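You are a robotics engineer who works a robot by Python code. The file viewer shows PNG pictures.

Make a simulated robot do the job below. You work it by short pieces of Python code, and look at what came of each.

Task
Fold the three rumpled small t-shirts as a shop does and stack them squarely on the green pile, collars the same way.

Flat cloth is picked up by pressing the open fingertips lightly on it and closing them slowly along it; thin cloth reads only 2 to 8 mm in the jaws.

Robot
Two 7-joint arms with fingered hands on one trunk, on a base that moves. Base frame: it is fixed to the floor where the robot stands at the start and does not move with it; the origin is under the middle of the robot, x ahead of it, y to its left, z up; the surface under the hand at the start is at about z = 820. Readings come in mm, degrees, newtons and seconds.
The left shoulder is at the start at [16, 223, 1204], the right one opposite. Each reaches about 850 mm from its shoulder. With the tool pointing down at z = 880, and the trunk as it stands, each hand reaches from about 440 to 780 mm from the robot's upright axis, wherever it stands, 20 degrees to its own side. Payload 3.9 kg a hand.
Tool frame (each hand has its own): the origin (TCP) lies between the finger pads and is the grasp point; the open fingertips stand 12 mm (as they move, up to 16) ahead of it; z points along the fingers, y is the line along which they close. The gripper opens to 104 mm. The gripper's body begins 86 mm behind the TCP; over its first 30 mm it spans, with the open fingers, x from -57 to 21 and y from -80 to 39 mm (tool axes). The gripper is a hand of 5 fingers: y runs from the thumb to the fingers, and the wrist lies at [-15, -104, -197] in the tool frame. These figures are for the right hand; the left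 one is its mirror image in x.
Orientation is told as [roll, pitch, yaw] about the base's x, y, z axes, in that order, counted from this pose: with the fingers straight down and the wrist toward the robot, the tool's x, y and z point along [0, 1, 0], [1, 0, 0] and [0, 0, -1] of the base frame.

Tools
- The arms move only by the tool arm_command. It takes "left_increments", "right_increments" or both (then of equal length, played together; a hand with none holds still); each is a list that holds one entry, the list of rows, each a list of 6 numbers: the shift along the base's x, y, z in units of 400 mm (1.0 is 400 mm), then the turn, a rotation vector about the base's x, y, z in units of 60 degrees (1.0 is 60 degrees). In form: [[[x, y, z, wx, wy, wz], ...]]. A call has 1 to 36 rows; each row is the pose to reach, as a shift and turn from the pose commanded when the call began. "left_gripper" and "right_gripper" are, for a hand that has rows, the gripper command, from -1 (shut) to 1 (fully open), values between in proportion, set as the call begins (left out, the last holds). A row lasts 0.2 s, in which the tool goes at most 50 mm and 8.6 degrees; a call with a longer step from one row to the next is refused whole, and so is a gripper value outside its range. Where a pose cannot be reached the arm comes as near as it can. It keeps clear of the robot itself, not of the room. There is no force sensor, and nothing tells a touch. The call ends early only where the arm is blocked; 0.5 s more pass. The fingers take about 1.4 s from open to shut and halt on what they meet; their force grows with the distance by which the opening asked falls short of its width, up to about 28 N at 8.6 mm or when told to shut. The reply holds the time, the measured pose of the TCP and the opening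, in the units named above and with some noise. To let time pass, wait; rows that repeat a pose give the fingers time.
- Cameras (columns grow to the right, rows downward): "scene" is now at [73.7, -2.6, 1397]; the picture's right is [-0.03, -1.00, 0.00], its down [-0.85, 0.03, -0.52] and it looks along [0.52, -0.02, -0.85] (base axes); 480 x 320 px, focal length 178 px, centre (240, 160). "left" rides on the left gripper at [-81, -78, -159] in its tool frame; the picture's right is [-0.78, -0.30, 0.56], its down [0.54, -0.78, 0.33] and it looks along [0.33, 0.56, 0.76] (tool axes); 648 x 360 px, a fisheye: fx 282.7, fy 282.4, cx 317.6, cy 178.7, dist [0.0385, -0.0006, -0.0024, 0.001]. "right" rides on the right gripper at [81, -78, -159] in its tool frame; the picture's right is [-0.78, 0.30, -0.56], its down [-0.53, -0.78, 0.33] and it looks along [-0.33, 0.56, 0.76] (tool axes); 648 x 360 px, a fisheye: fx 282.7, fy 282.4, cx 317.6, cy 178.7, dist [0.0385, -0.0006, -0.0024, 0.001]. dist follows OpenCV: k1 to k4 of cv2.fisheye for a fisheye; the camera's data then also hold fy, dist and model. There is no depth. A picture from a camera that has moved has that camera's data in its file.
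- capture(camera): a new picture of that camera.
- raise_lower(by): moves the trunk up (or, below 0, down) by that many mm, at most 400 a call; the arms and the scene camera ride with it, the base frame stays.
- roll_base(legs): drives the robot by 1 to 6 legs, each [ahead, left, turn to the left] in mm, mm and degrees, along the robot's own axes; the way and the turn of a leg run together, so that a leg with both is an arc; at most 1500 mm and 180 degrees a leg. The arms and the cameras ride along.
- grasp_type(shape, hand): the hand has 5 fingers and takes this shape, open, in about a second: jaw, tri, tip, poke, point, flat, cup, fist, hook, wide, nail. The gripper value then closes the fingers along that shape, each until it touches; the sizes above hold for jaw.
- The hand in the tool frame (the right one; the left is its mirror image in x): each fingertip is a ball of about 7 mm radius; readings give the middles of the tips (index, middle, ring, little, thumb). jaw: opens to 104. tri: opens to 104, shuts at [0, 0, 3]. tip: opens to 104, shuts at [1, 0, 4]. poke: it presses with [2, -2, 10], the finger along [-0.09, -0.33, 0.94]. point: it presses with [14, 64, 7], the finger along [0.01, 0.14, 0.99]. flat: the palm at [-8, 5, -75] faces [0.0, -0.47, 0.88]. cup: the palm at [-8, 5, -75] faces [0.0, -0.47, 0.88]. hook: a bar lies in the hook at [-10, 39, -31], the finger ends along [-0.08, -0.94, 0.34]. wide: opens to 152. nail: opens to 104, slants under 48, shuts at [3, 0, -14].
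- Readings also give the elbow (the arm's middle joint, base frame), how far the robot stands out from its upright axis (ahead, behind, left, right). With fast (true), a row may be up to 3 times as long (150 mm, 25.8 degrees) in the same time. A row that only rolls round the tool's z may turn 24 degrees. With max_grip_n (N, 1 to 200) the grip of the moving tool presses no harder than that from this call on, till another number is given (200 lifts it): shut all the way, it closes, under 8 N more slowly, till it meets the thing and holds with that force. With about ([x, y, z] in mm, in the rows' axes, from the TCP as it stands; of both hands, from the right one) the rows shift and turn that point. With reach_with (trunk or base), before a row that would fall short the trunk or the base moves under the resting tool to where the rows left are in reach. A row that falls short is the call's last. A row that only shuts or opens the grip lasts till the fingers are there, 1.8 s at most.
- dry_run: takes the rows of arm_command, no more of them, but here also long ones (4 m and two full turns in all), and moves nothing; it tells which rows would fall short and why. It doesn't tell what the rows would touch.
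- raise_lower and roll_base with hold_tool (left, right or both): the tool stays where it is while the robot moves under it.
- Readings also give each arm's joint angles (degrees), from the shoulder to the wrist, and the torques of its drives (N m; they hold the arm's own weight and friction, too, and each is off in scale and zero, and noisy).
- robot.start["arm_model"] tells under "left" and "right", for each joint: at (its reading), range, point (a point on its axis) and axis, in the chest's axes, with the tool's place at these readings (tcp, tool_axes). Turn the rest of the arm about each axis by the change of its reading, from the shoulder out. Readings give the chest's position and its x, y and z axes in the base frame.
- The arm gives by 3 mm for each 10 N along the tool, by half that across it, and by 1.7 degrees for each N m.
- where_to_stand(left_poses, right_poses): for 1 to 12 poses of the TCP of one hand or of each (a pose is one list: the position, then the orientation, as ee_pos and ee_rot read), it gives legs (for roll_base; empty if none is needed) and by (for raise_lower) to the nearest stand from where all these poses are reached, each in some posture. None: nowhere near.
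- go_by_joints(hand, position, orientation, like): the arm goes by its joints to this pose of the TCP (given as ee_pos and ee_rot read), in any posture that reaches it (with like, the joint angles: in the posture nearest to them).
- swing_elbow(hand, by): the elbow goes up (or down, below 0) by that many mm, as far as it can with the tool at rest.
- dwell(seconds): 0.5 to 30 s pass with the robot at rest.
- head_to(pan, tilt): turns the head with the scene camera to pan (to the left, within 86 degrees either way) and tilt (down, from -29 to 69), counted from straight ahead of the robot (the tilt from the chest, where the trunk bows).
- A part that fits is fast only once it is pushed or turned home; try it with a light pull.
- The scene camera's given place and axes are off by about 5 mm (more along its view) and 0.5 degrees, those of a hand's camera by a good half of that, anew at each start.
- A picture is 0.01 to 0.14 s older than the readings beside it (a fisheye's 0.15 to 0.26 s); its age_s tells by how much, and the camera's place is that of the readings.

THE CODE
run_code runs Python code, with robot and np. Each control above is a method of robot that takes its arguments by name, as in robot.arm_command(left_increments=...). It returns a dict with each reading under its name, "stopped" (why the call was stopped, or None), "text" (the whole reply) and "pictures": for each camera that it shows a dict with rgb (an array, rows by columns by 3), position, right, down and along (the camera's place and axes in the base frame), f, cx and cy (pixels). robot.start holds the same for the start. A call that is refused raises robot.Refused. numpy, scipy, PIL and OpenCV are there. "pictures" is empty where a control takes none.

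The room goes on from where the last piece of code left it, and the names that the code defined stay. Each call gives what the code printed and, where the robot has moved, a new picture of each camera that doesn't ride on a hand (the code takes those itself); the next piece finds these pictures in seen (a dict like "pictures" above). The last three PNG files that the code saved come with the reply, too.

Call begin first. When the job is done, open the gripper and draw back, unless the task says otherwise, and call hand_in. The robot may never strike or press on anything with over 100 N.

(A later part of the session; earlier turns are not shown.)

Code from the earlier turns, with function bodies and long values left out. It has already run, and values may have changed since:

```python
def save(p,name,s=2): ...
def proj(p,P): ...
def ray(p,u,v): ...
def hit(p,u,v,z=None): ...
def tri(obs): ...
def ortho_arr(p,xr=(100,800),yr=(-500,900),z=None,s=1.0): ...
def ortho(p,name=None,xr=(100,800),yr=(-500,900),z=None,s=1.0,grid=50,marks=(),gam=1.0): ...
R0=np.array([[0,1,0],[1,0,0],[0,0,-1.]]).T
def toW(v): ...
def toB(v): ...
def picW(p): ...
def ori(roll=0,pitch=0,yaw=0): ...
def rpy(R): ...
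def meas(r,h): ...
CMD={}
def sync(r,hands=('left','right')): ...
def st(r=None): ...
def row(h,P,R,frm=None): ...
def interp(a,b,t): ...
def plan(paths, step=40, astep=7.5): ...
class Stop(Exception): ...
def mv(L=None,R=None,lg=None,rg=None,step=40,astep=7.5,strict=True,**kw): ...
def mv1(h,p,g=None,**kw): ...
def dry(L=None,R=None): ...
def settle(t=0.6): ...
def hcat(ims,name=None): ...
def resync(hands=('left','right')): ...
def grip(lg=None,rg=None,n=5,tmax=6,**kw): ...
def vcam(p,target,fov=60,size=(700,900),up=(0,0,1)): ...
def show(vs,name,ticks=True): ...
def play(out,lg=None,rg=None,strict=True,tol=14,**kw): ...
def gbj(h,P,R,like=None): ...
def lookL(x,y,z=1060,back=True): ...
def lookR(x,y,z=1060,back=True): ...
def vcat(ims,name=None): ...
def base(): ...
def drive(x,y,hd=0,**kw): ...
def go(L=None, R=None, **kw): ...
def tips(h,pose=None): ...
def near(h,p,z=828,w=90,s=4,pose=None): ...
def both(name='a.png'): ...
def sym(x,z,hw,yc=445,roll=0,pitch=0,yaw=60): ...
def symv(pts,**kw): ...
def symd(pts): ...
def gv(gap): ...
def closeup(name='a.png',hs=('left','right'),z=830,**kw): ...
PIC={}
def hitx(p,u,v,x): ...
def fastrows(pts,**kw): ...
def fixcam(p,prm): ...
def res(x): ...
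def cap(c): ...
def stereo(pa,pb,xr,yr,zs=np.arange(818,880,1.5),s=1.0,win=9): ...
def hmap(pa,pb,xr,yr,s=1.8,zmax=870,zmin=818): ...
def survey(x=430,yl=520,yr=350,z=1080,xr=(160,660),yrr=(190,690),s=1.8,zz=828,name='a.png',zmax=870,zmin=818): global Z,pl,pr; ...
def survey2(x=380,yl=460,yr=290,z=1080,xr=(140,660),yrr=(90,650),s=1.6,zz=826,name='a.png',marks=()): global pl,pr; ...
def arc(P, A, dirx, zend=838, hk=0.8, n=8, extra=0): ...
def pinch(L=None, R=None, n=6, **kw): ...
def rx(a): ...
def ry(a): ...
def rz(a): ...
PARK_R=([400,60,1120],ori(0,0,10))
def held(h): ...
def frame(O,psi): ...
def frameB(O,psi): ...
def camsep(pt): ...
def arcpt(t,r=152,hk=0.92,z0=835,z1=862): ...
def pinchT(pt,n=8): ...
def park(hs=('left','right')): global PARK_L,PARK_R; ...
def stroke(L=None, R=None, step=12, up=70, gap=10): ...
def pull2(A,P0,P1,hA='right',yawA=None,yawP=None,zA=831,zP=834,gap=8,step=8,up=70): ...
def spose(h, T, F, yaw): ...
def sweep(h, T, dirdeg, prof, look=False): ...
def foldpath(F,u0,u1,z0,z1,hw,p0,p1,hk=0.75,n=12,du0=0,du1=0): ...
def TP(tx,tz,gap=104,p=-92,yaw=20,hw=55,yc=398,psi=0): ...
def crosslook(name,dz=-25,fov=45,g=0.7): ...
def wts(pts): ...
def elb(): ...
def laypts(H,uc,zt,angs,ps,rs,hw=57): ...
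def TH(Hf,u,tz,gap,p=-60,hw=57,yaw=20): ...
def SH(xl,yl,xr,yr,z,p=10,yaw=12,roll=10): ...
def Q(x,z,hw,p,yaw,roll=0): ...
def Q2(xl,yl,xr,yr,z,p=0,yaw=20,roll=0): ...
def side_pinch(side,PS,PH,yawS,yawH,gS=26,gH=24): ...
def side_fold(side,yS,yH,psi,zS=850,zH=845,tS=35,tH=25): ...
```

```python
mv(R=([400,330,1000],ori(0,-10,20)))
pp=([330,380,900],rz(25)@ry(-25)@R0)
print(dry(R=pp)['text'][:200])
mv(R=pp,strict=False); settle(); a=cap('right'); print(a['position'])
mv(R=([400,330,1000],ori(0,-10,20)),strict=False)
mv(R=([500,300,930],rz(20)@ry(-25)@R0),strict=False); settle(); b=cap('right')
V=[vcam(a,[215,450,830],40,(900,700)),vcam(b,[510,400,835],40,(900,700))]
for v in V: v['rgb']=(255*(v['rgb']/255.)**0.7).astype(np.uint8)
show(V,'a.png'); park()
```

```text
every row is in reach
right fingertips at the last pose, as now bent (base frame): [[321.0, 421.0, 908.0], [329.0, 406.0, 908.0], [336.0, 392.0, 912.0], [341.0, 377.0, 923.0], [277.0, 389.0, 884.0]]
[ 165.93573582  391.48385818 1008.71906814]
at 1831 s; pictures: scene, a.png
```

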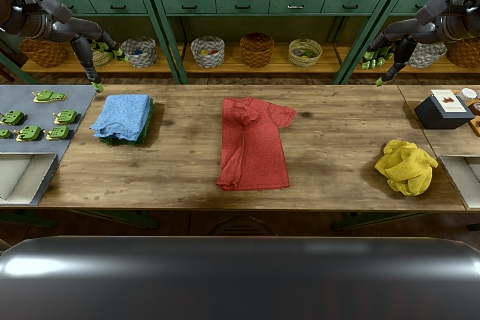

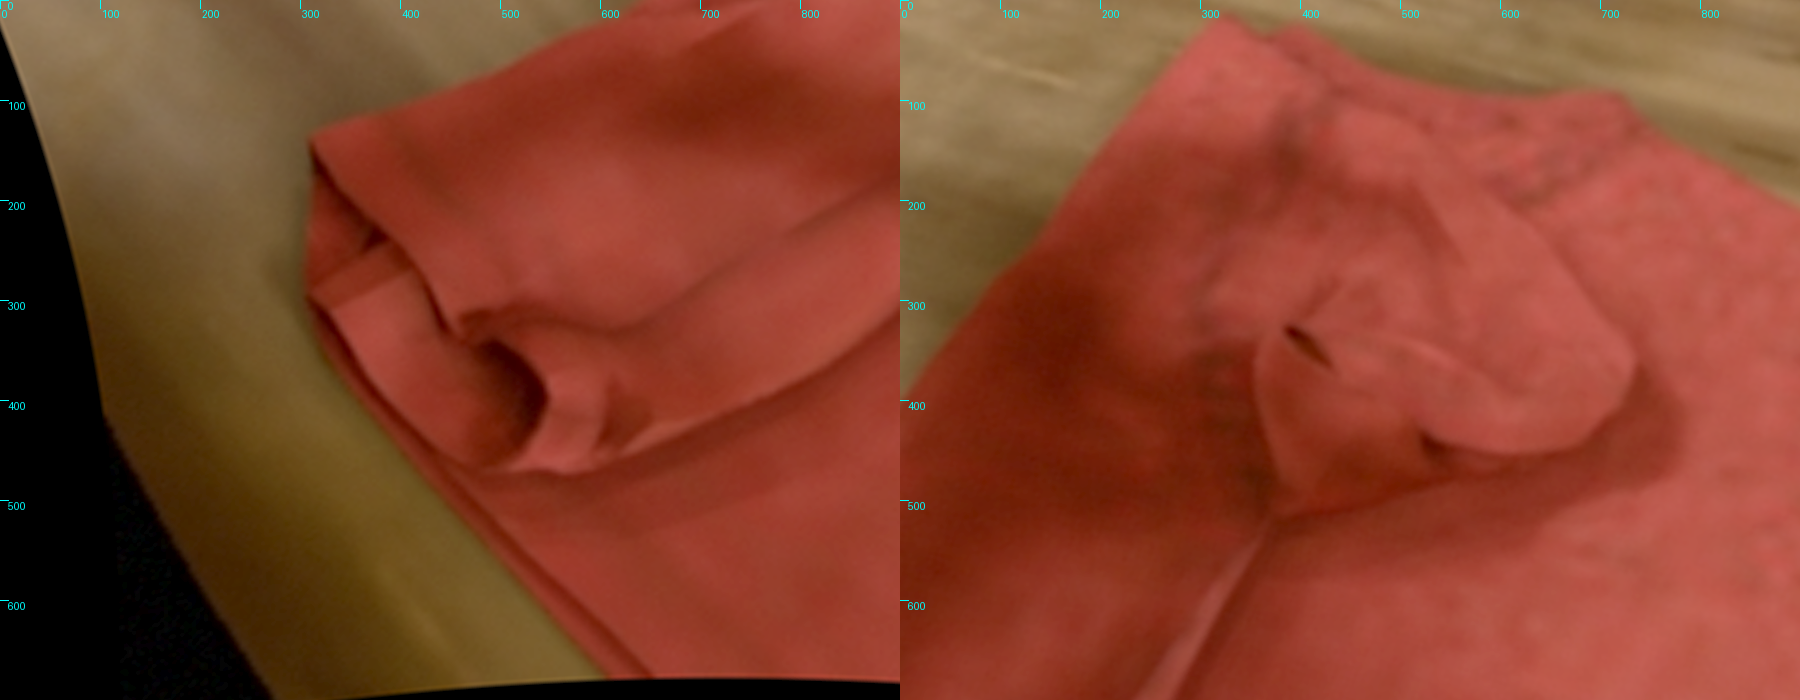

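```python
mv(R=([350,330,980],ori(0,0,60)),L=([420,560,980],ori(0,0,-60)))
pull2([375,472],[222,476],[226,400],hA='left',yawA=-80,yawP=92,zA=836,zP=845,up=60,step=7)
mv(R=([350,300,980],ori(0,0,50)),L=([450,560,980],ori(0,0,-60)))
mv(R=PARK_R)
sweep('left',[478,455,828],-95,[(20,831),(45,833),(80,834),(112,833)])
mv(L=([480,560,980],ori(0,0,-60)))
park()
survey2(x=400,yl=500,yr=330,xr=(140,700),yrr=(140,600),s=1.7,zz=828)
```

```text
camsep 196
[[463. 348. 838.]
 [481. 345. 839.]
 [497. 343. 843.]
 [512. 345. 860.]
 [479. 457. 835.]]
at 1877 s; pictures: scene, a.png
```

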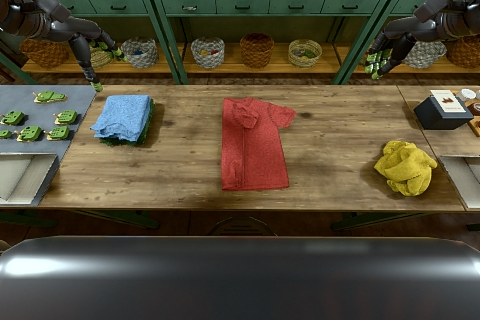

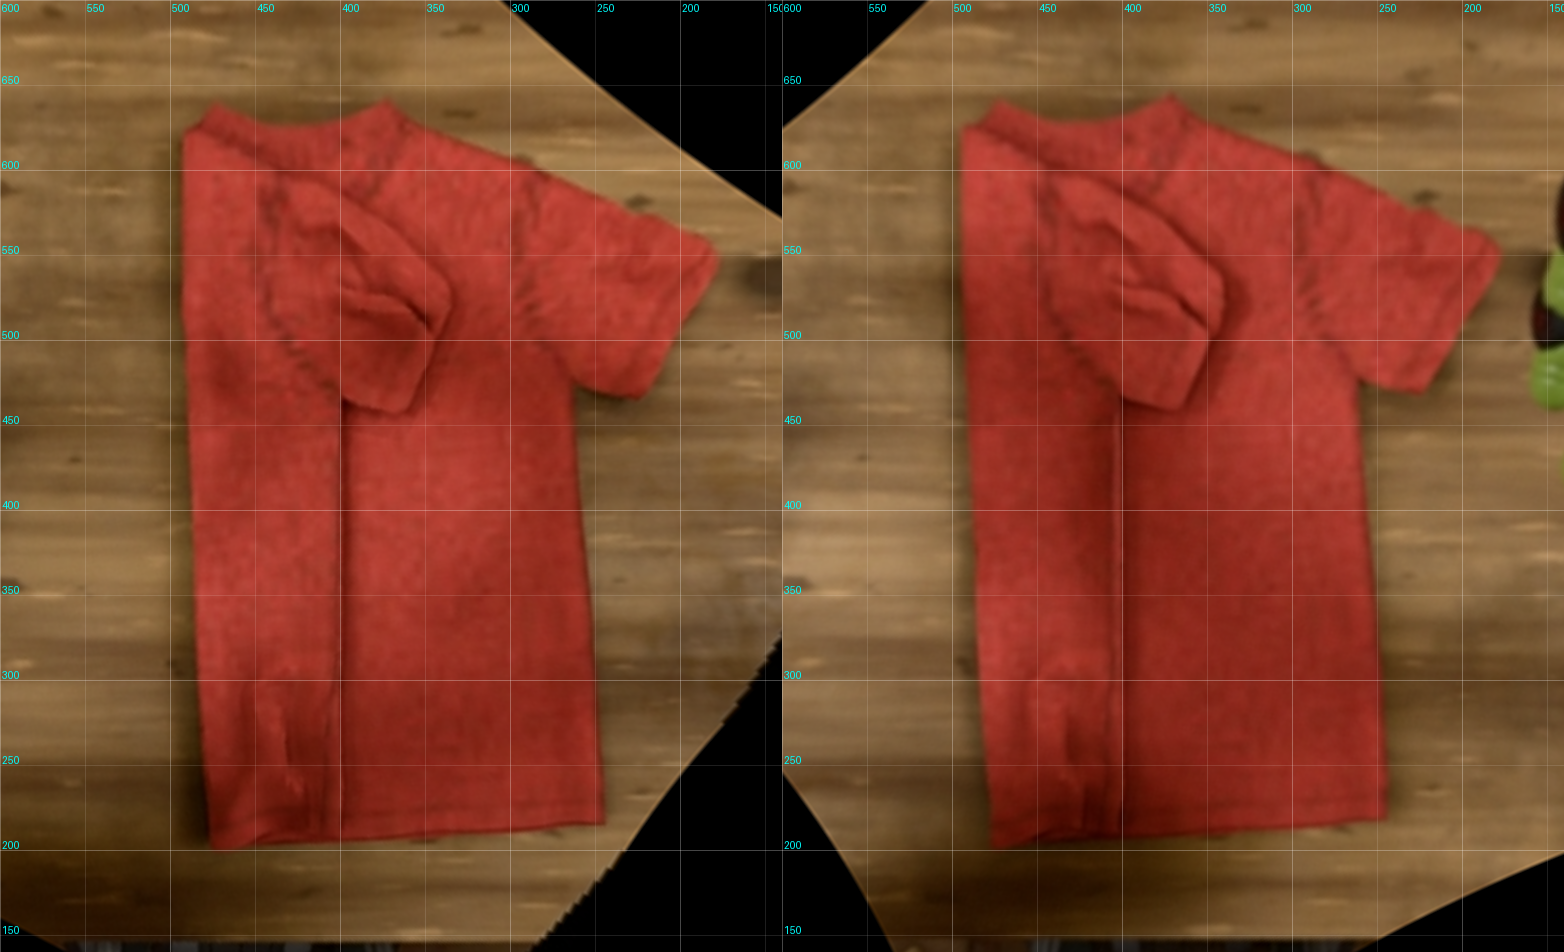

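```python
side_pinch('R',[526,222],[234,273],70,-88,gS=30,gH=30)
```

```text
gaps 0.3 0.0 t 1889.5
14.7 9.2
left [232.1 282.  843.7] [ -0.3   0.  -87.7] gap 0.3 err [-1.6 -1.  -2.8] q [58.3, 13.7, -92.2, 106.6, 53.2, -52.8, 7.0] elb [ 244.  690. 1055.]
right [532.7 235.3 848.1] [ 0.3  0.  70.1] gap 0.0 err [4.  3.8 1.6] q [63.7, 32.9, -72.4, 59.1, 100.5, -56.8, -57.1] elb [ 231.   23. 1106.]
base [-39. 409.] 0.2 chest [ -66.  405. 1228.] t 1891.0 stopped None
at 1891 s; pictures: scene, b.png, a.png
```

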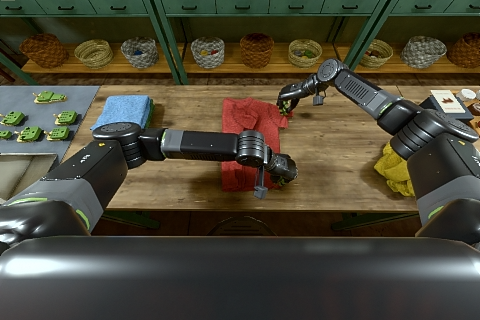

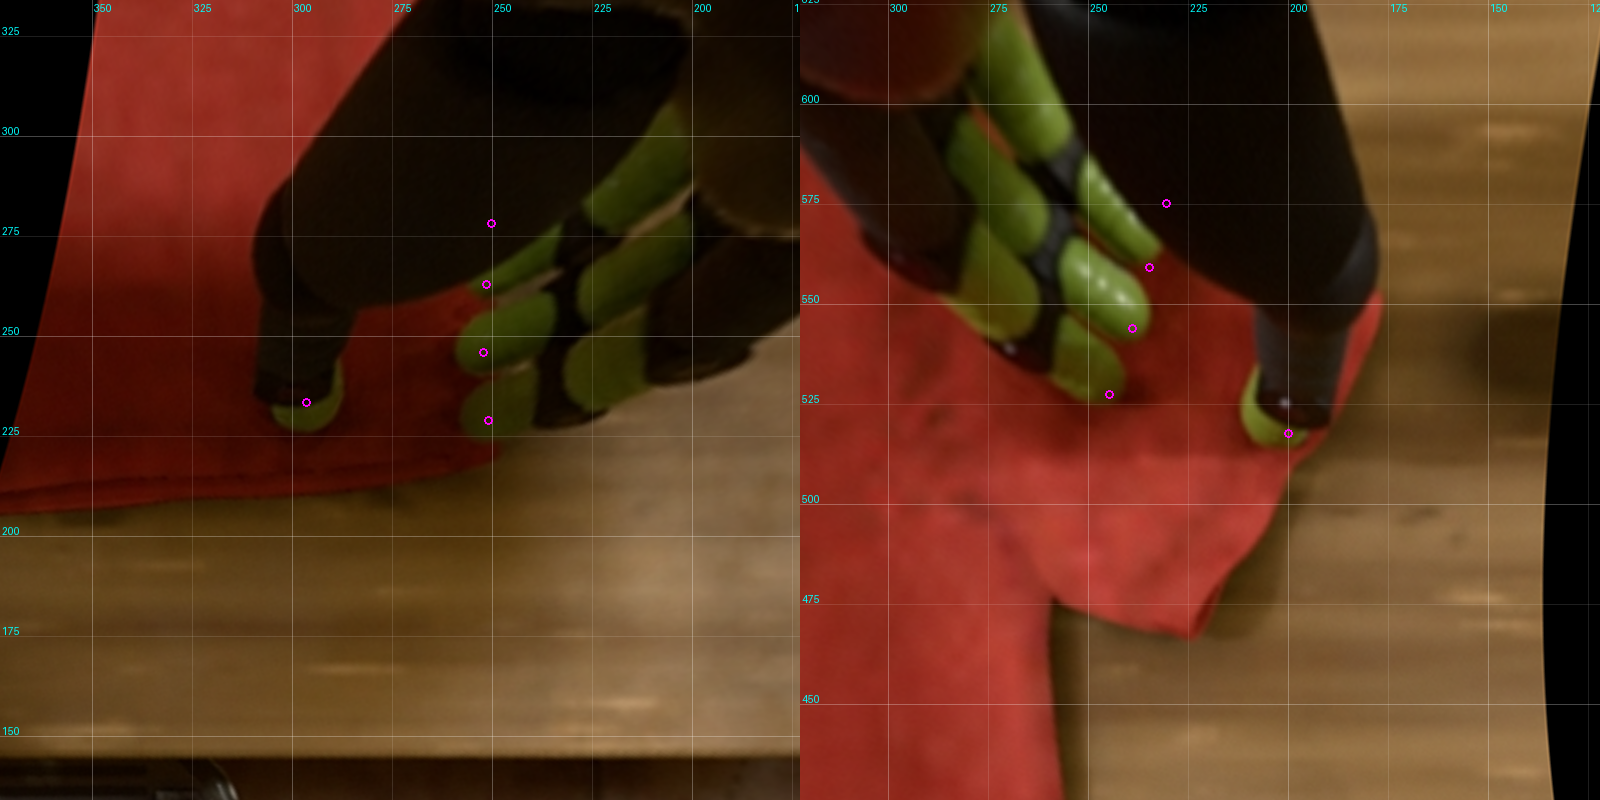

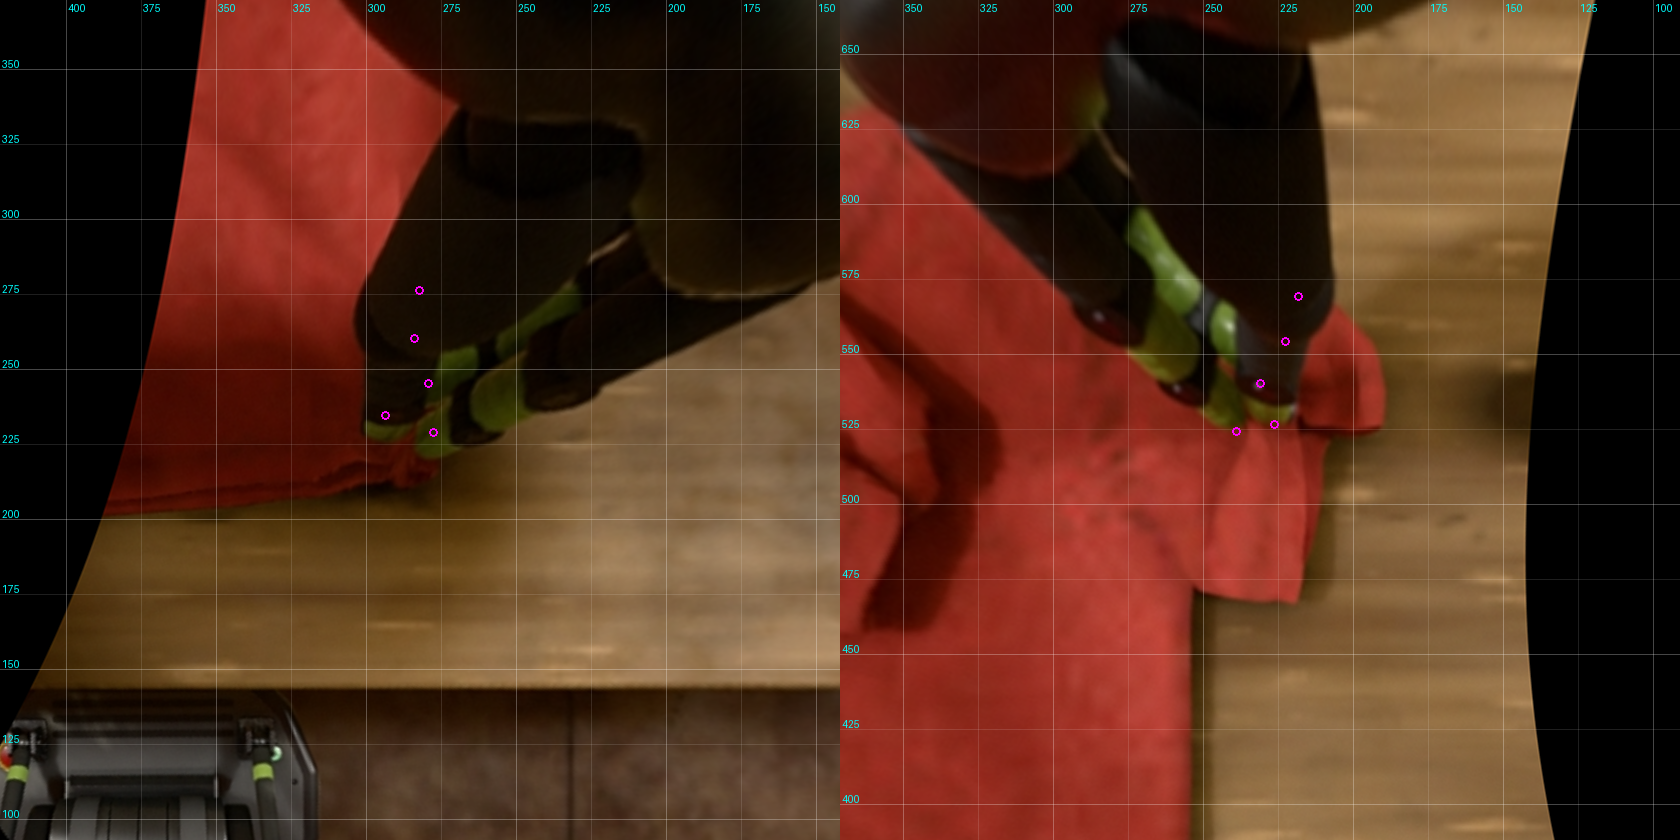

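```python
side_fold('R',326,305,2.5,zS=856,zH=845,tS=35,tH=20)
```

```text
[521. 420. 856.] [232. 327. 845.] every row is in reach
left fingertips at the last pose, as now bent (base frame): [[200.0, 336.0, 841.0], [217.0, 340.0, 841.0], [232.0, 346.0, 844.0], [248.0, 
13.2 9.2
at 1897 s; pictures: scene, a.png, b.png
```

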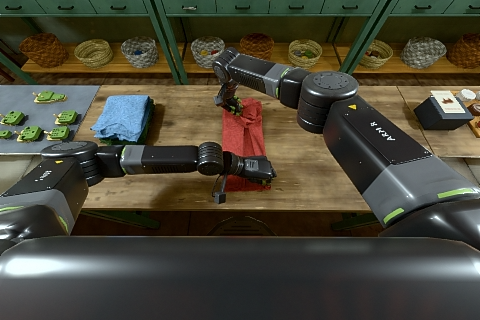

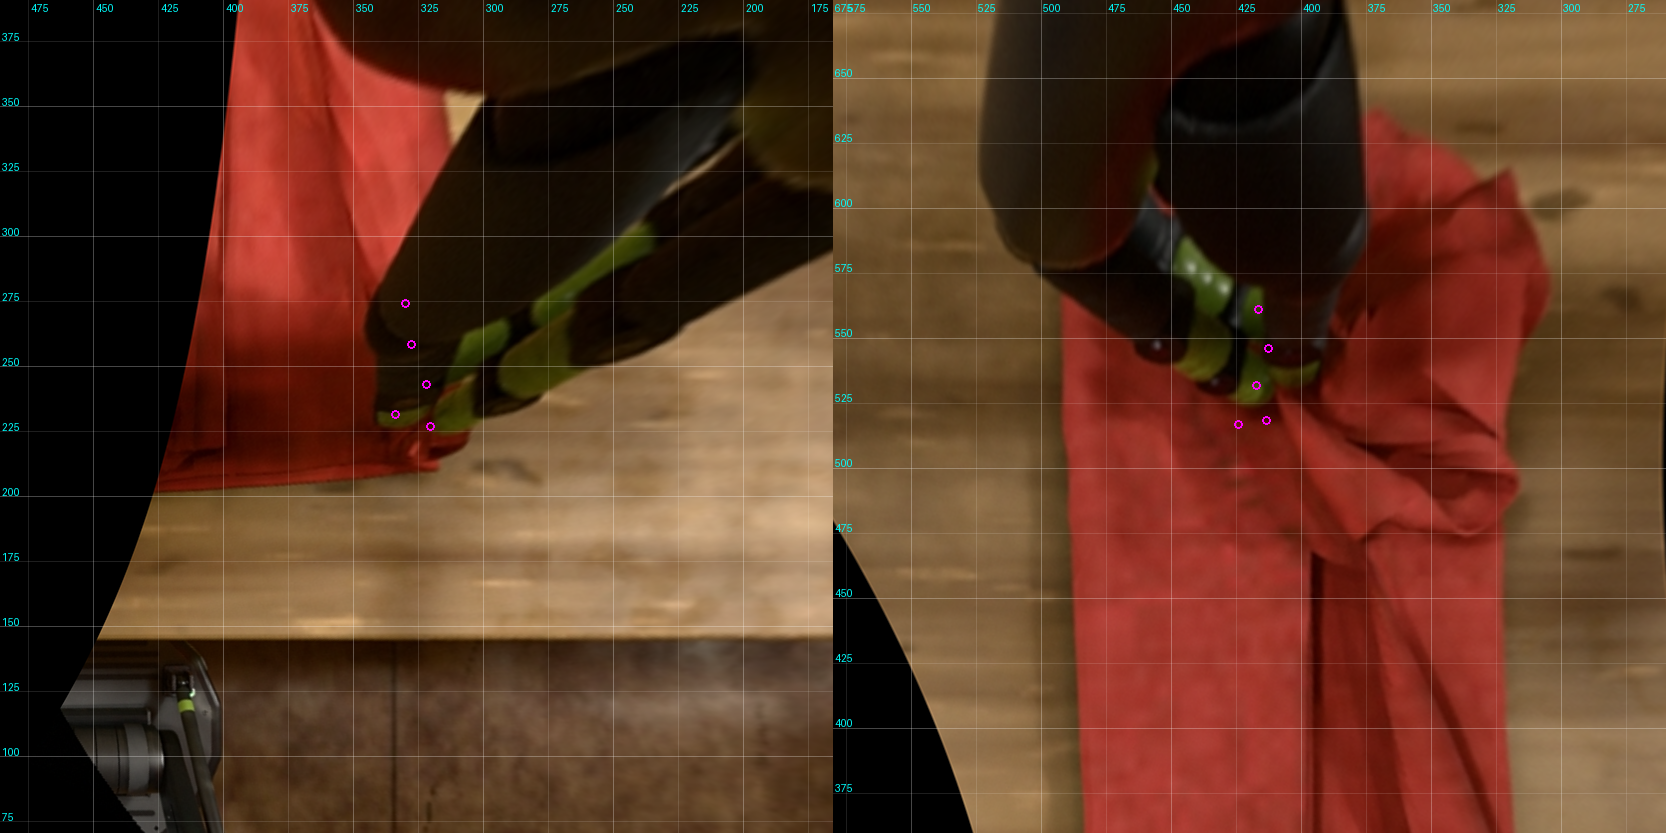

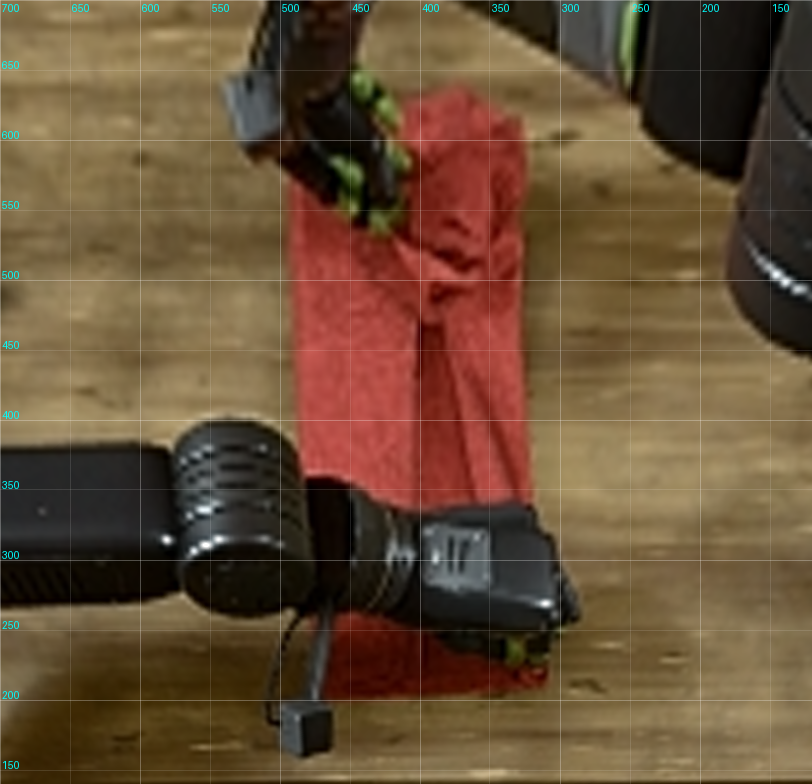

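```python
mv(L=(CMD['left'][0]+[0,10,6],rx(-10)@ori(0,0,-88)),R=(CMD['right'][0]+[0,6,8],rx(-15)@ori(0,0,70)),step=6)
grip(gv(30),gv(30)); print(held('left'),held('right'))
mv(L=[(CMD['left'][0]+[0,12,20],None),(CMD['left'][0]+[30,30,90],ori(0,0,-80))],R=[(CMD['right'][0]+[0,14,18],None),(CMD['right'][0]+[0,15,90],ori(0,0,70))],step=12)
mv(L=([350,500,980],ori(0,0,-50)),R=([500,270,980],ori(0,0,50)))
park()
survey2(x=400,yl=480,yr=320,xr=(140,700),yrr=(240,560),s=1.8,zz=830)
```

```text
gaps 31.4 32.4 t 1901.3
45.3 44.7
at 1917 s; pictures: scene, a.png
```

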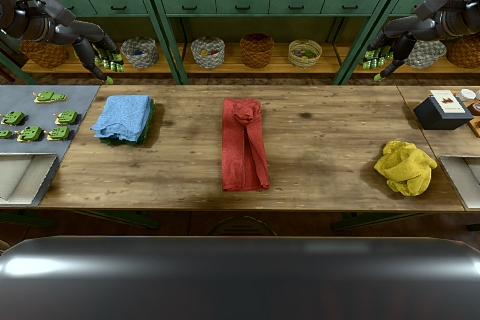

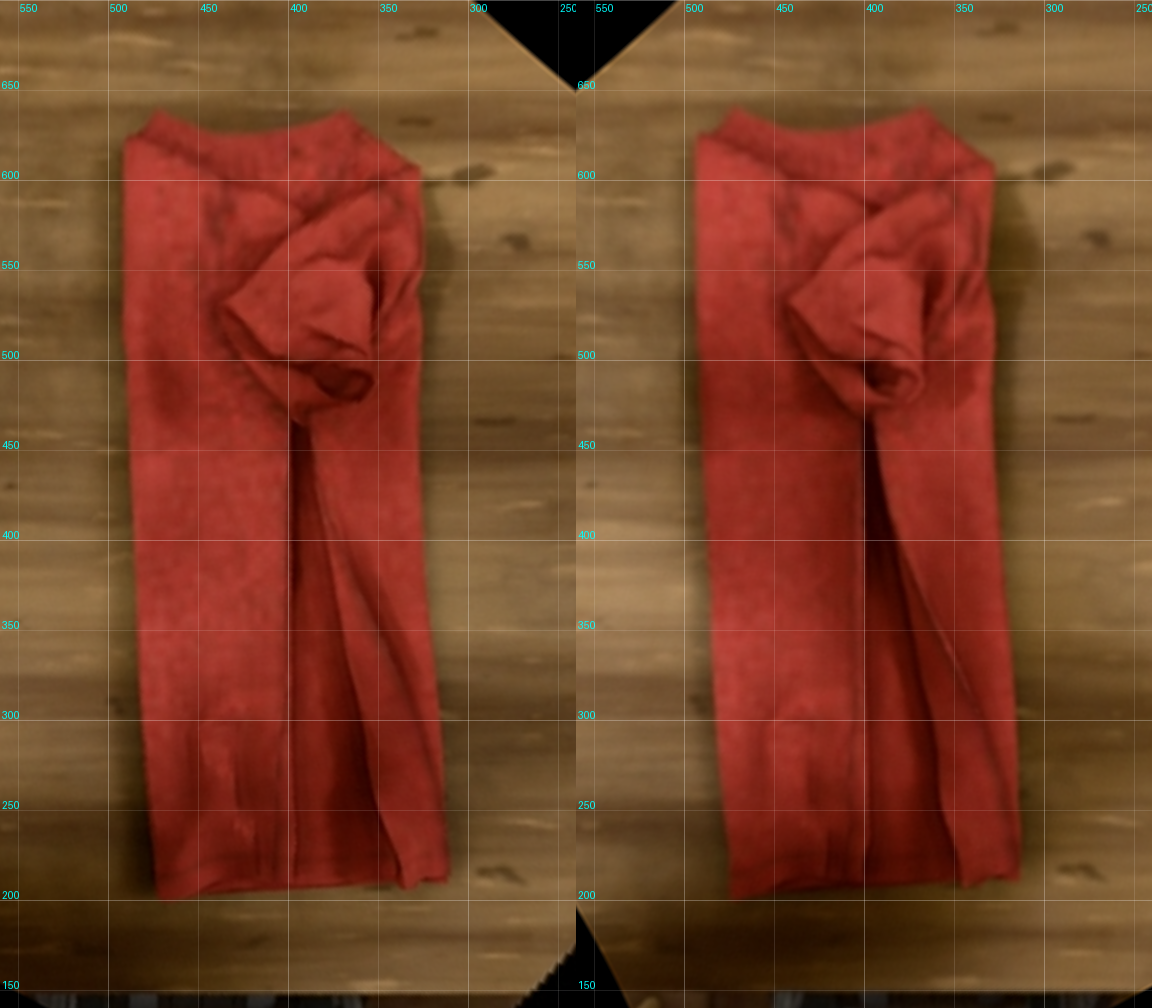

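```python
mv(R=([520,270,960],ori(0,0,70)))
sweep('right',[512,335,829],84,[(19,833),(40,838),(70,840),(112,837)])
sweep('right',[474,345,828],92,[(19,832),(40,836),(70,837),(112,834)])
mv(R=([480,270,980],ori(0,0,60)),L=([350,500,980],ori(0,0,-60)))
pull2([385,338],[222,306],[224,392],hA='right',yawA=80,yawP=-90,zA=836,zP=843,up=60,step=7)
mv(L=([350,500,980],ori(0,0,-50)),R=([450,250,980],ori(0,0,60)))
park()
survey(x=400,yl=480,yr=320,xr=(140,680),yrr=(260,560),s=1.8,zz=830)
```

```text
[[515. 443. 840.]
 [533. 442. 840.]
 [550. 441. 844.]
 [563. 435. 860.]
 [510. 332. 834.]]
[[462. 454. 843.]
 [479. 456. 842.]
 [496. 456. 846.]
 [511. 455. 864.]
 [473. 344. 838.]]
camsep 186
at 1978 s; pictures: scene, a.png
```

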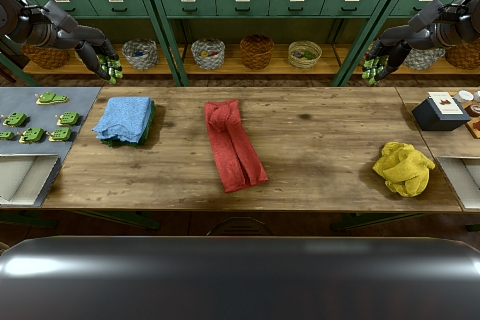

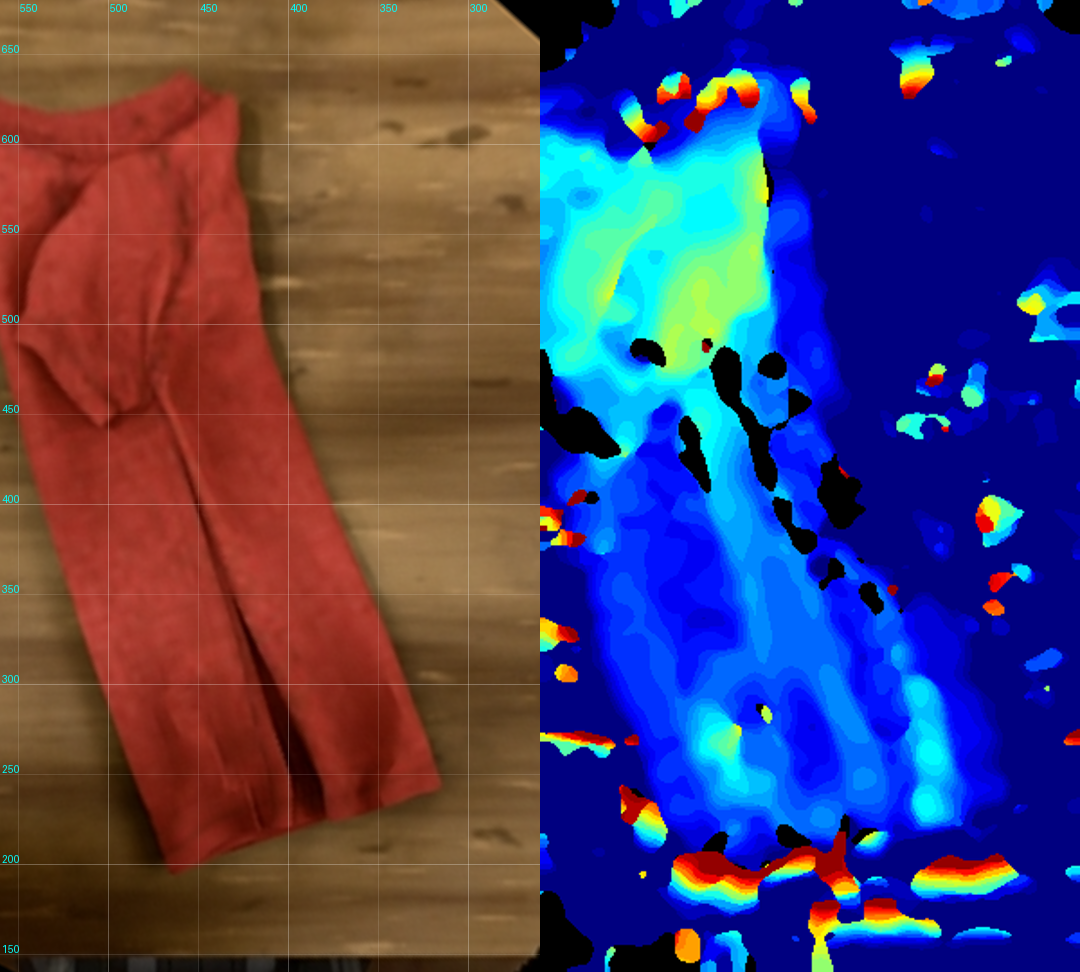

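```python
survey2(x=400,yl=540,yr=380,xr=(140,700),yrr=(280,640),s=1.8,zz=828)
```

```text
at 1985 s; pictures: scene, a.png
```

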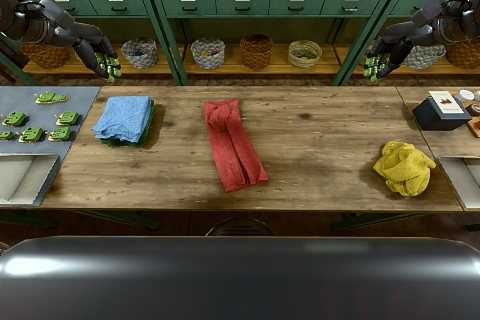

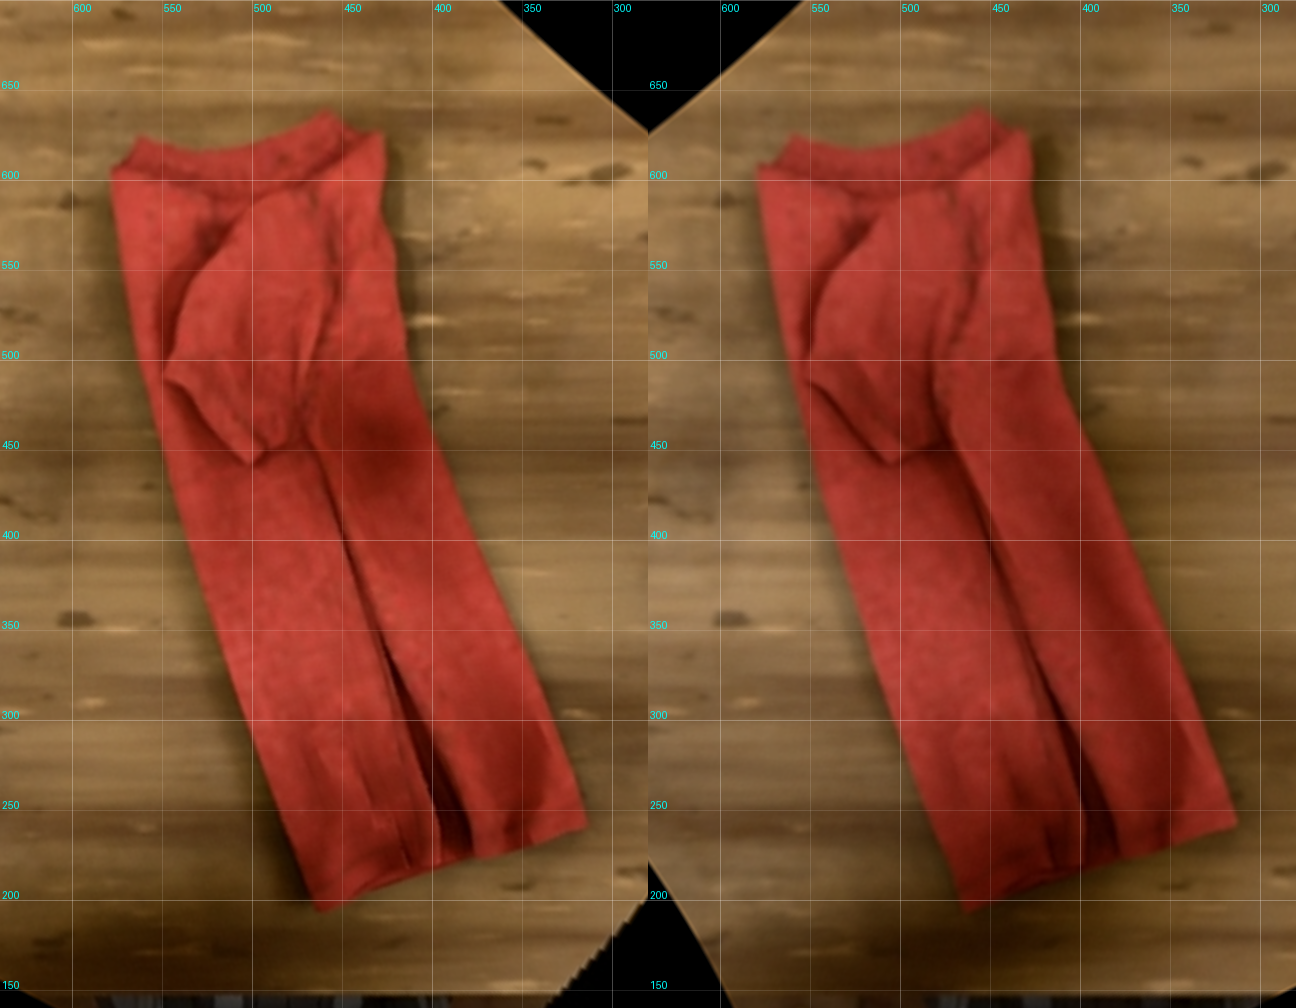

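```python
def carry(a0,a1,b0,b1,zL=835,zR=835,gap=8,n=6,up=60):
    # a: left hand (x,y,yaw), b: right hand
    f=lambda q,z:([q[0],q[1],z],ori(0,0,q[2]))
    mv(L=f(a0,930),R=f(b0,930),lg=gv(gap),rg=gv(gap)); go(L=f(a0,875),R=f(b0,875))
    mv(L=f(a0,zL),R=f(b0,zR),step=12); settle(0.5)
    a0,a1,b0,b1=map(np.array,(a0,a1,b0,b1)); L=[];R=[]
    d0=np.linalg.norm(a0[:2]-b0[:2]); d1=np.linalg.norm(a1[:2]-b1[:2])
    for k in np.linspace(0,1,n+1)[1:]:
        a=a0+(a1-a0)*k; b=b0+(b1-b0)*k; c=(a[:2]+b[:2])/2; v=a[:2]-b[:2]; v*=(d0+(d1-d0)*k)/np.linalg.norm(v)
        L.append(f([*(c+v/2),a[2]],zL)); R.append(f([*(c-v/2),b[2]],zR))
    mv(L=L,R=R,step=8); settle(0.5)
    mv(L=(CMD['left'][0]+[0,0,up],None),R=(CMD['right'][0]+[0,0,up],None),step=20)
mv(R=([350,300,980],ori(0,0,60)))
carry([570,503,-50],[575,400,-64],[245,397,96],[228,400,80],zL=837,zR=834)
mv(R=([350,280,980],ori(0,0,50)))
park()
survey2(x=400,yl=480,yr=320,xr=(140,700),yrr=(260,540),s=1.8,zz=828)
```

```text
at 2014 s; pictures: scene, a.png
```

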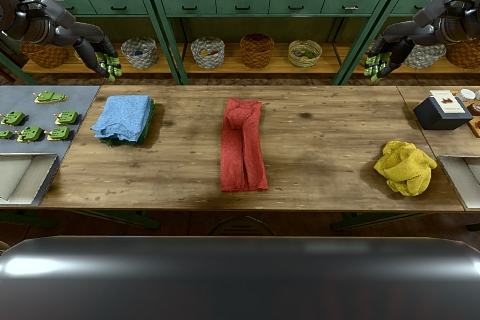

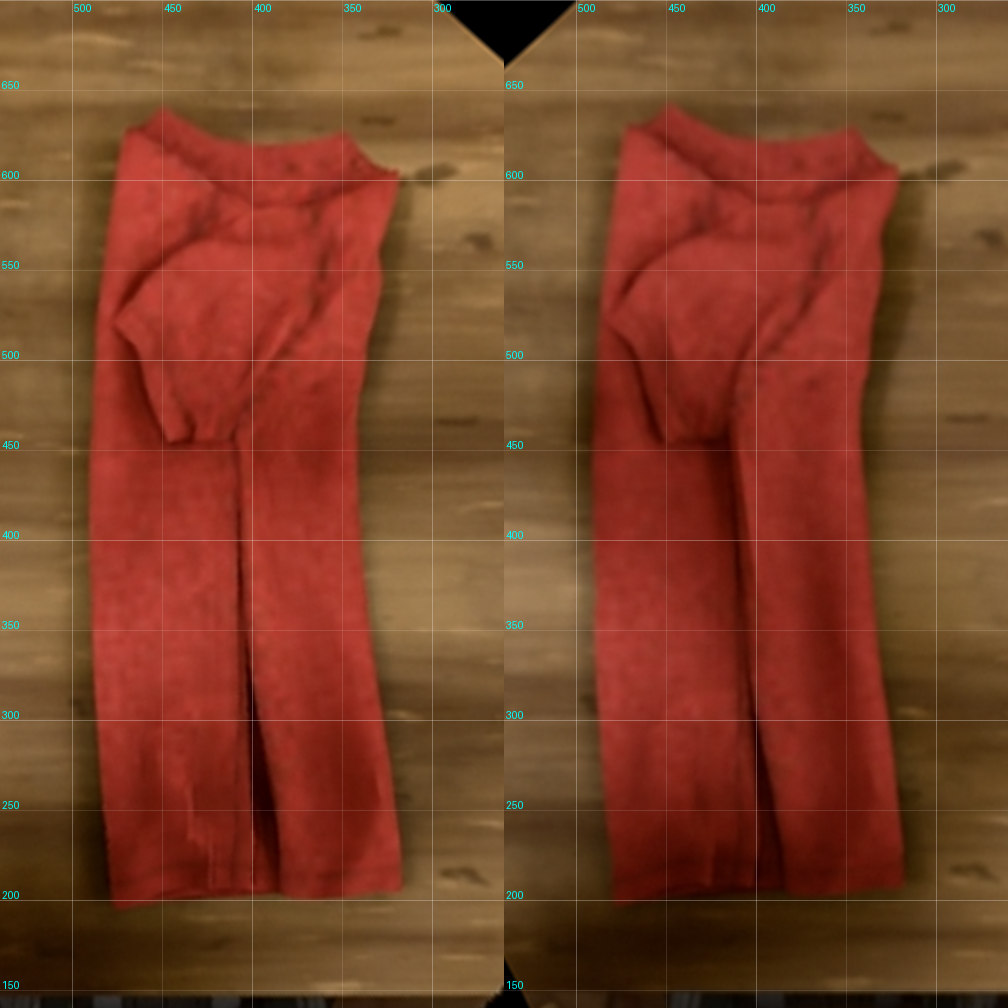

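```python
pull2([400,468],[450,378],[450,338],hA='left',yawA=-80,yawP=80,zA=834,zP=840,up=60,step=6)
park()
survey2(x=400,yl=480,yr=320,xr=(140,700),yrr=(260,540),s=1.8,zz=828)
```

```text
camsep 221
at 2038 s; pictures: scene, a.png
```

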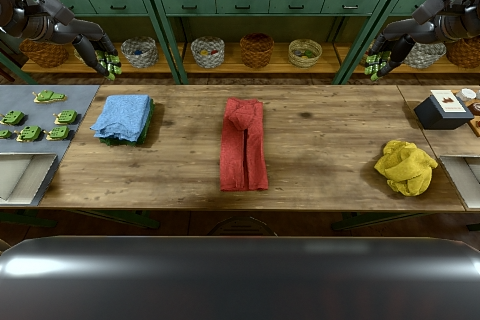

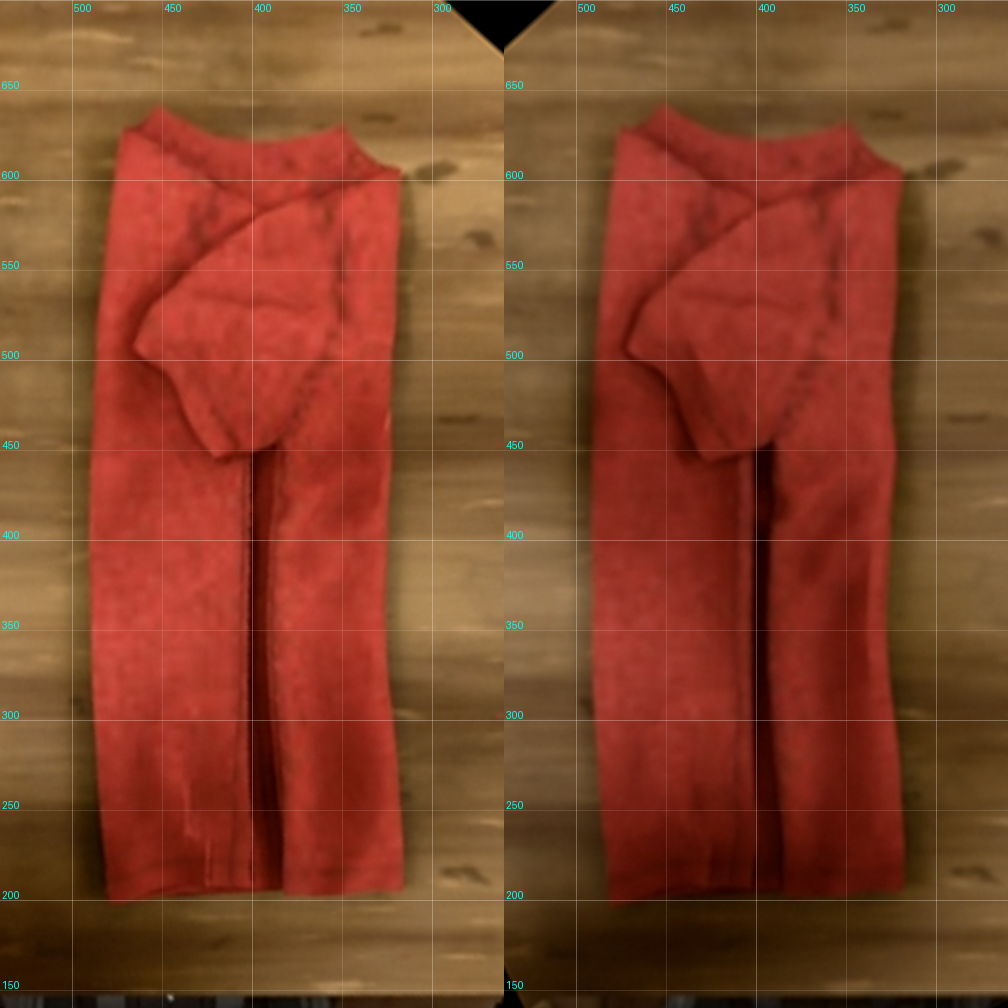

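```python
pull2([540,338],[572,452],[572,486],hA='right',yawA=65,yawP=-60,zA=834,zP=839,up=60,step=6)
mv(L=([420,520,940],ori(0,0,-75)),R=([420,300,940],ori(0,0,75)))
pull2([310,470],[350,366],[350,346],hA='left',yawA=-85,yawP=85,zA=834,zP=840,up=60,step=6)
park()
survey(x=400,yl=480,yr=320,xr=(140,680),yrr=(260,540),s=1.8,zz=828)
```

```text
camsep 180
camsep 249
at 2072 s; pictures: scene, a.png
```

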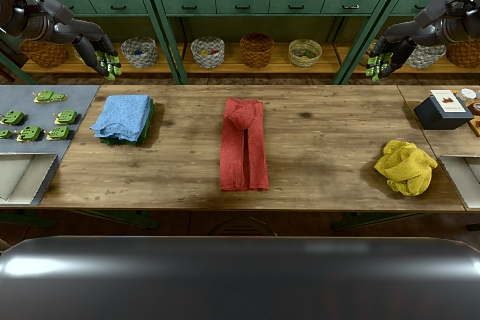

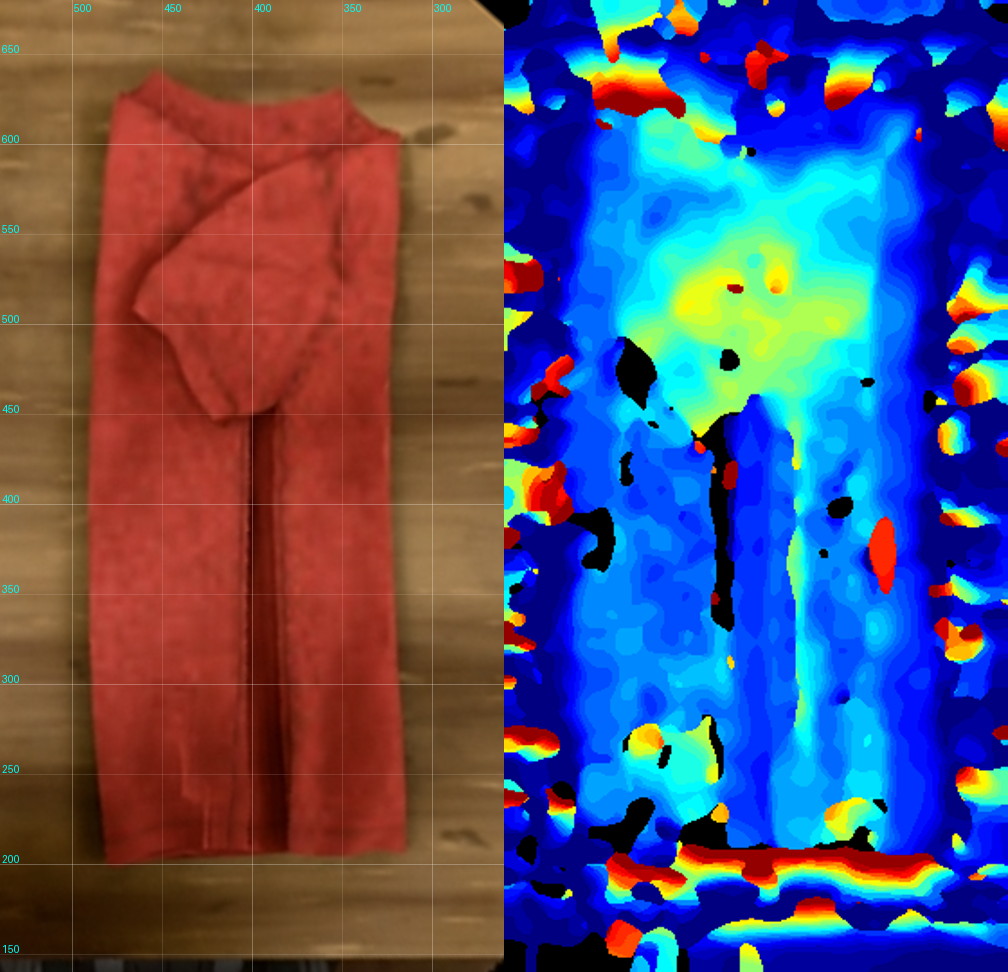

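```python
F=frame([0,398],0)
mv(L=([520,570,980],ori(0,5,-25)),R=([520,230,980],ori(0,5,25)),lg=gv(36),rg=gv(36))
symd([F(608,870,63,p=12,du=6),F(608,835,63,p=12,du=6)])
go(*F(607,870,63,p=12,du=6)); closeup('a.png',z=828,w=110,s=3.6)
```

```text
['every row is in reach']
at 2078 s; pictures: scene, a.png
```

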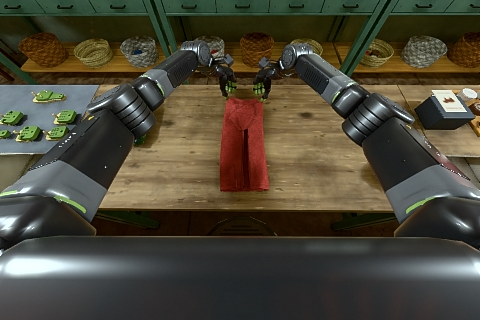

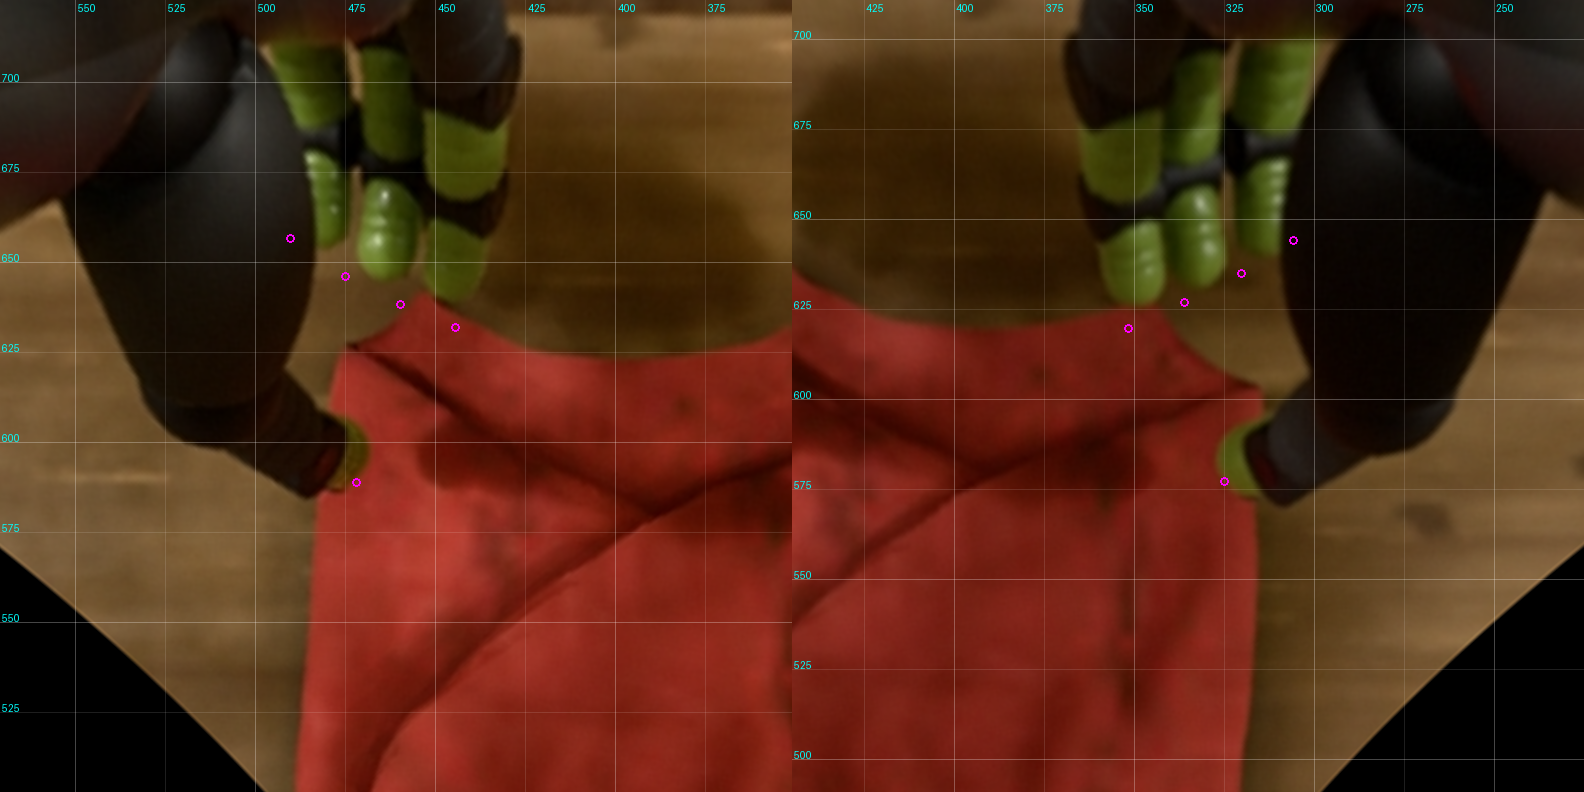

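```python
mv(*F(608,835,61,p=12,du=6),step=10); settle(0.5)
pinchT(F(598,832,64,p=12,du=6),n=5)
print(held('left'),held('right'))
mv(*F(595,866,64,p=8,du=6),step=8); settle()
PIC['left']=cap('left'); PIC['right']=cap('right'); print(held('left'),held('right')); st()
V=[vcam(PIC['left'],CMD['right'][0]+[0,20,-10],55,(800,600)),vcam(PIC['right'],CMD['left'][0]+[0,-20,-10],55,(800,600))]
for v in V: v['rgb']=(255*(v['rgb']/255.)**0.7).astype(np.uint8)
show(V,'b.png')
```

```text
gaps 0.0 0.0 t 2082.8
10.1 3.2
10.4 7.4
left [596.4 464.4 867.3] [-12.3   3.7 -24.5] gap 0.0 err [-4.6  2.4  1.3] q [68.9, 15.1, -75.5, 49.2, 75.7, -47.8, 9.3] elb [ 269.  699. 1113.]
right [586.9 337.  866.6] [12.7  3.  24.6] gap 0.0 err [-2.1  3.   0.6] q [64.7, 19.4, -68.7, 55.7, 69.9, -50.2, 10.4] elb [ 259.   96. 1095.]
base [-39. 409.] 0.2 chest [ -66.  407. 1225.] t 2084.9 stopped None
at 2085 s; pictures: scene, b.png
```

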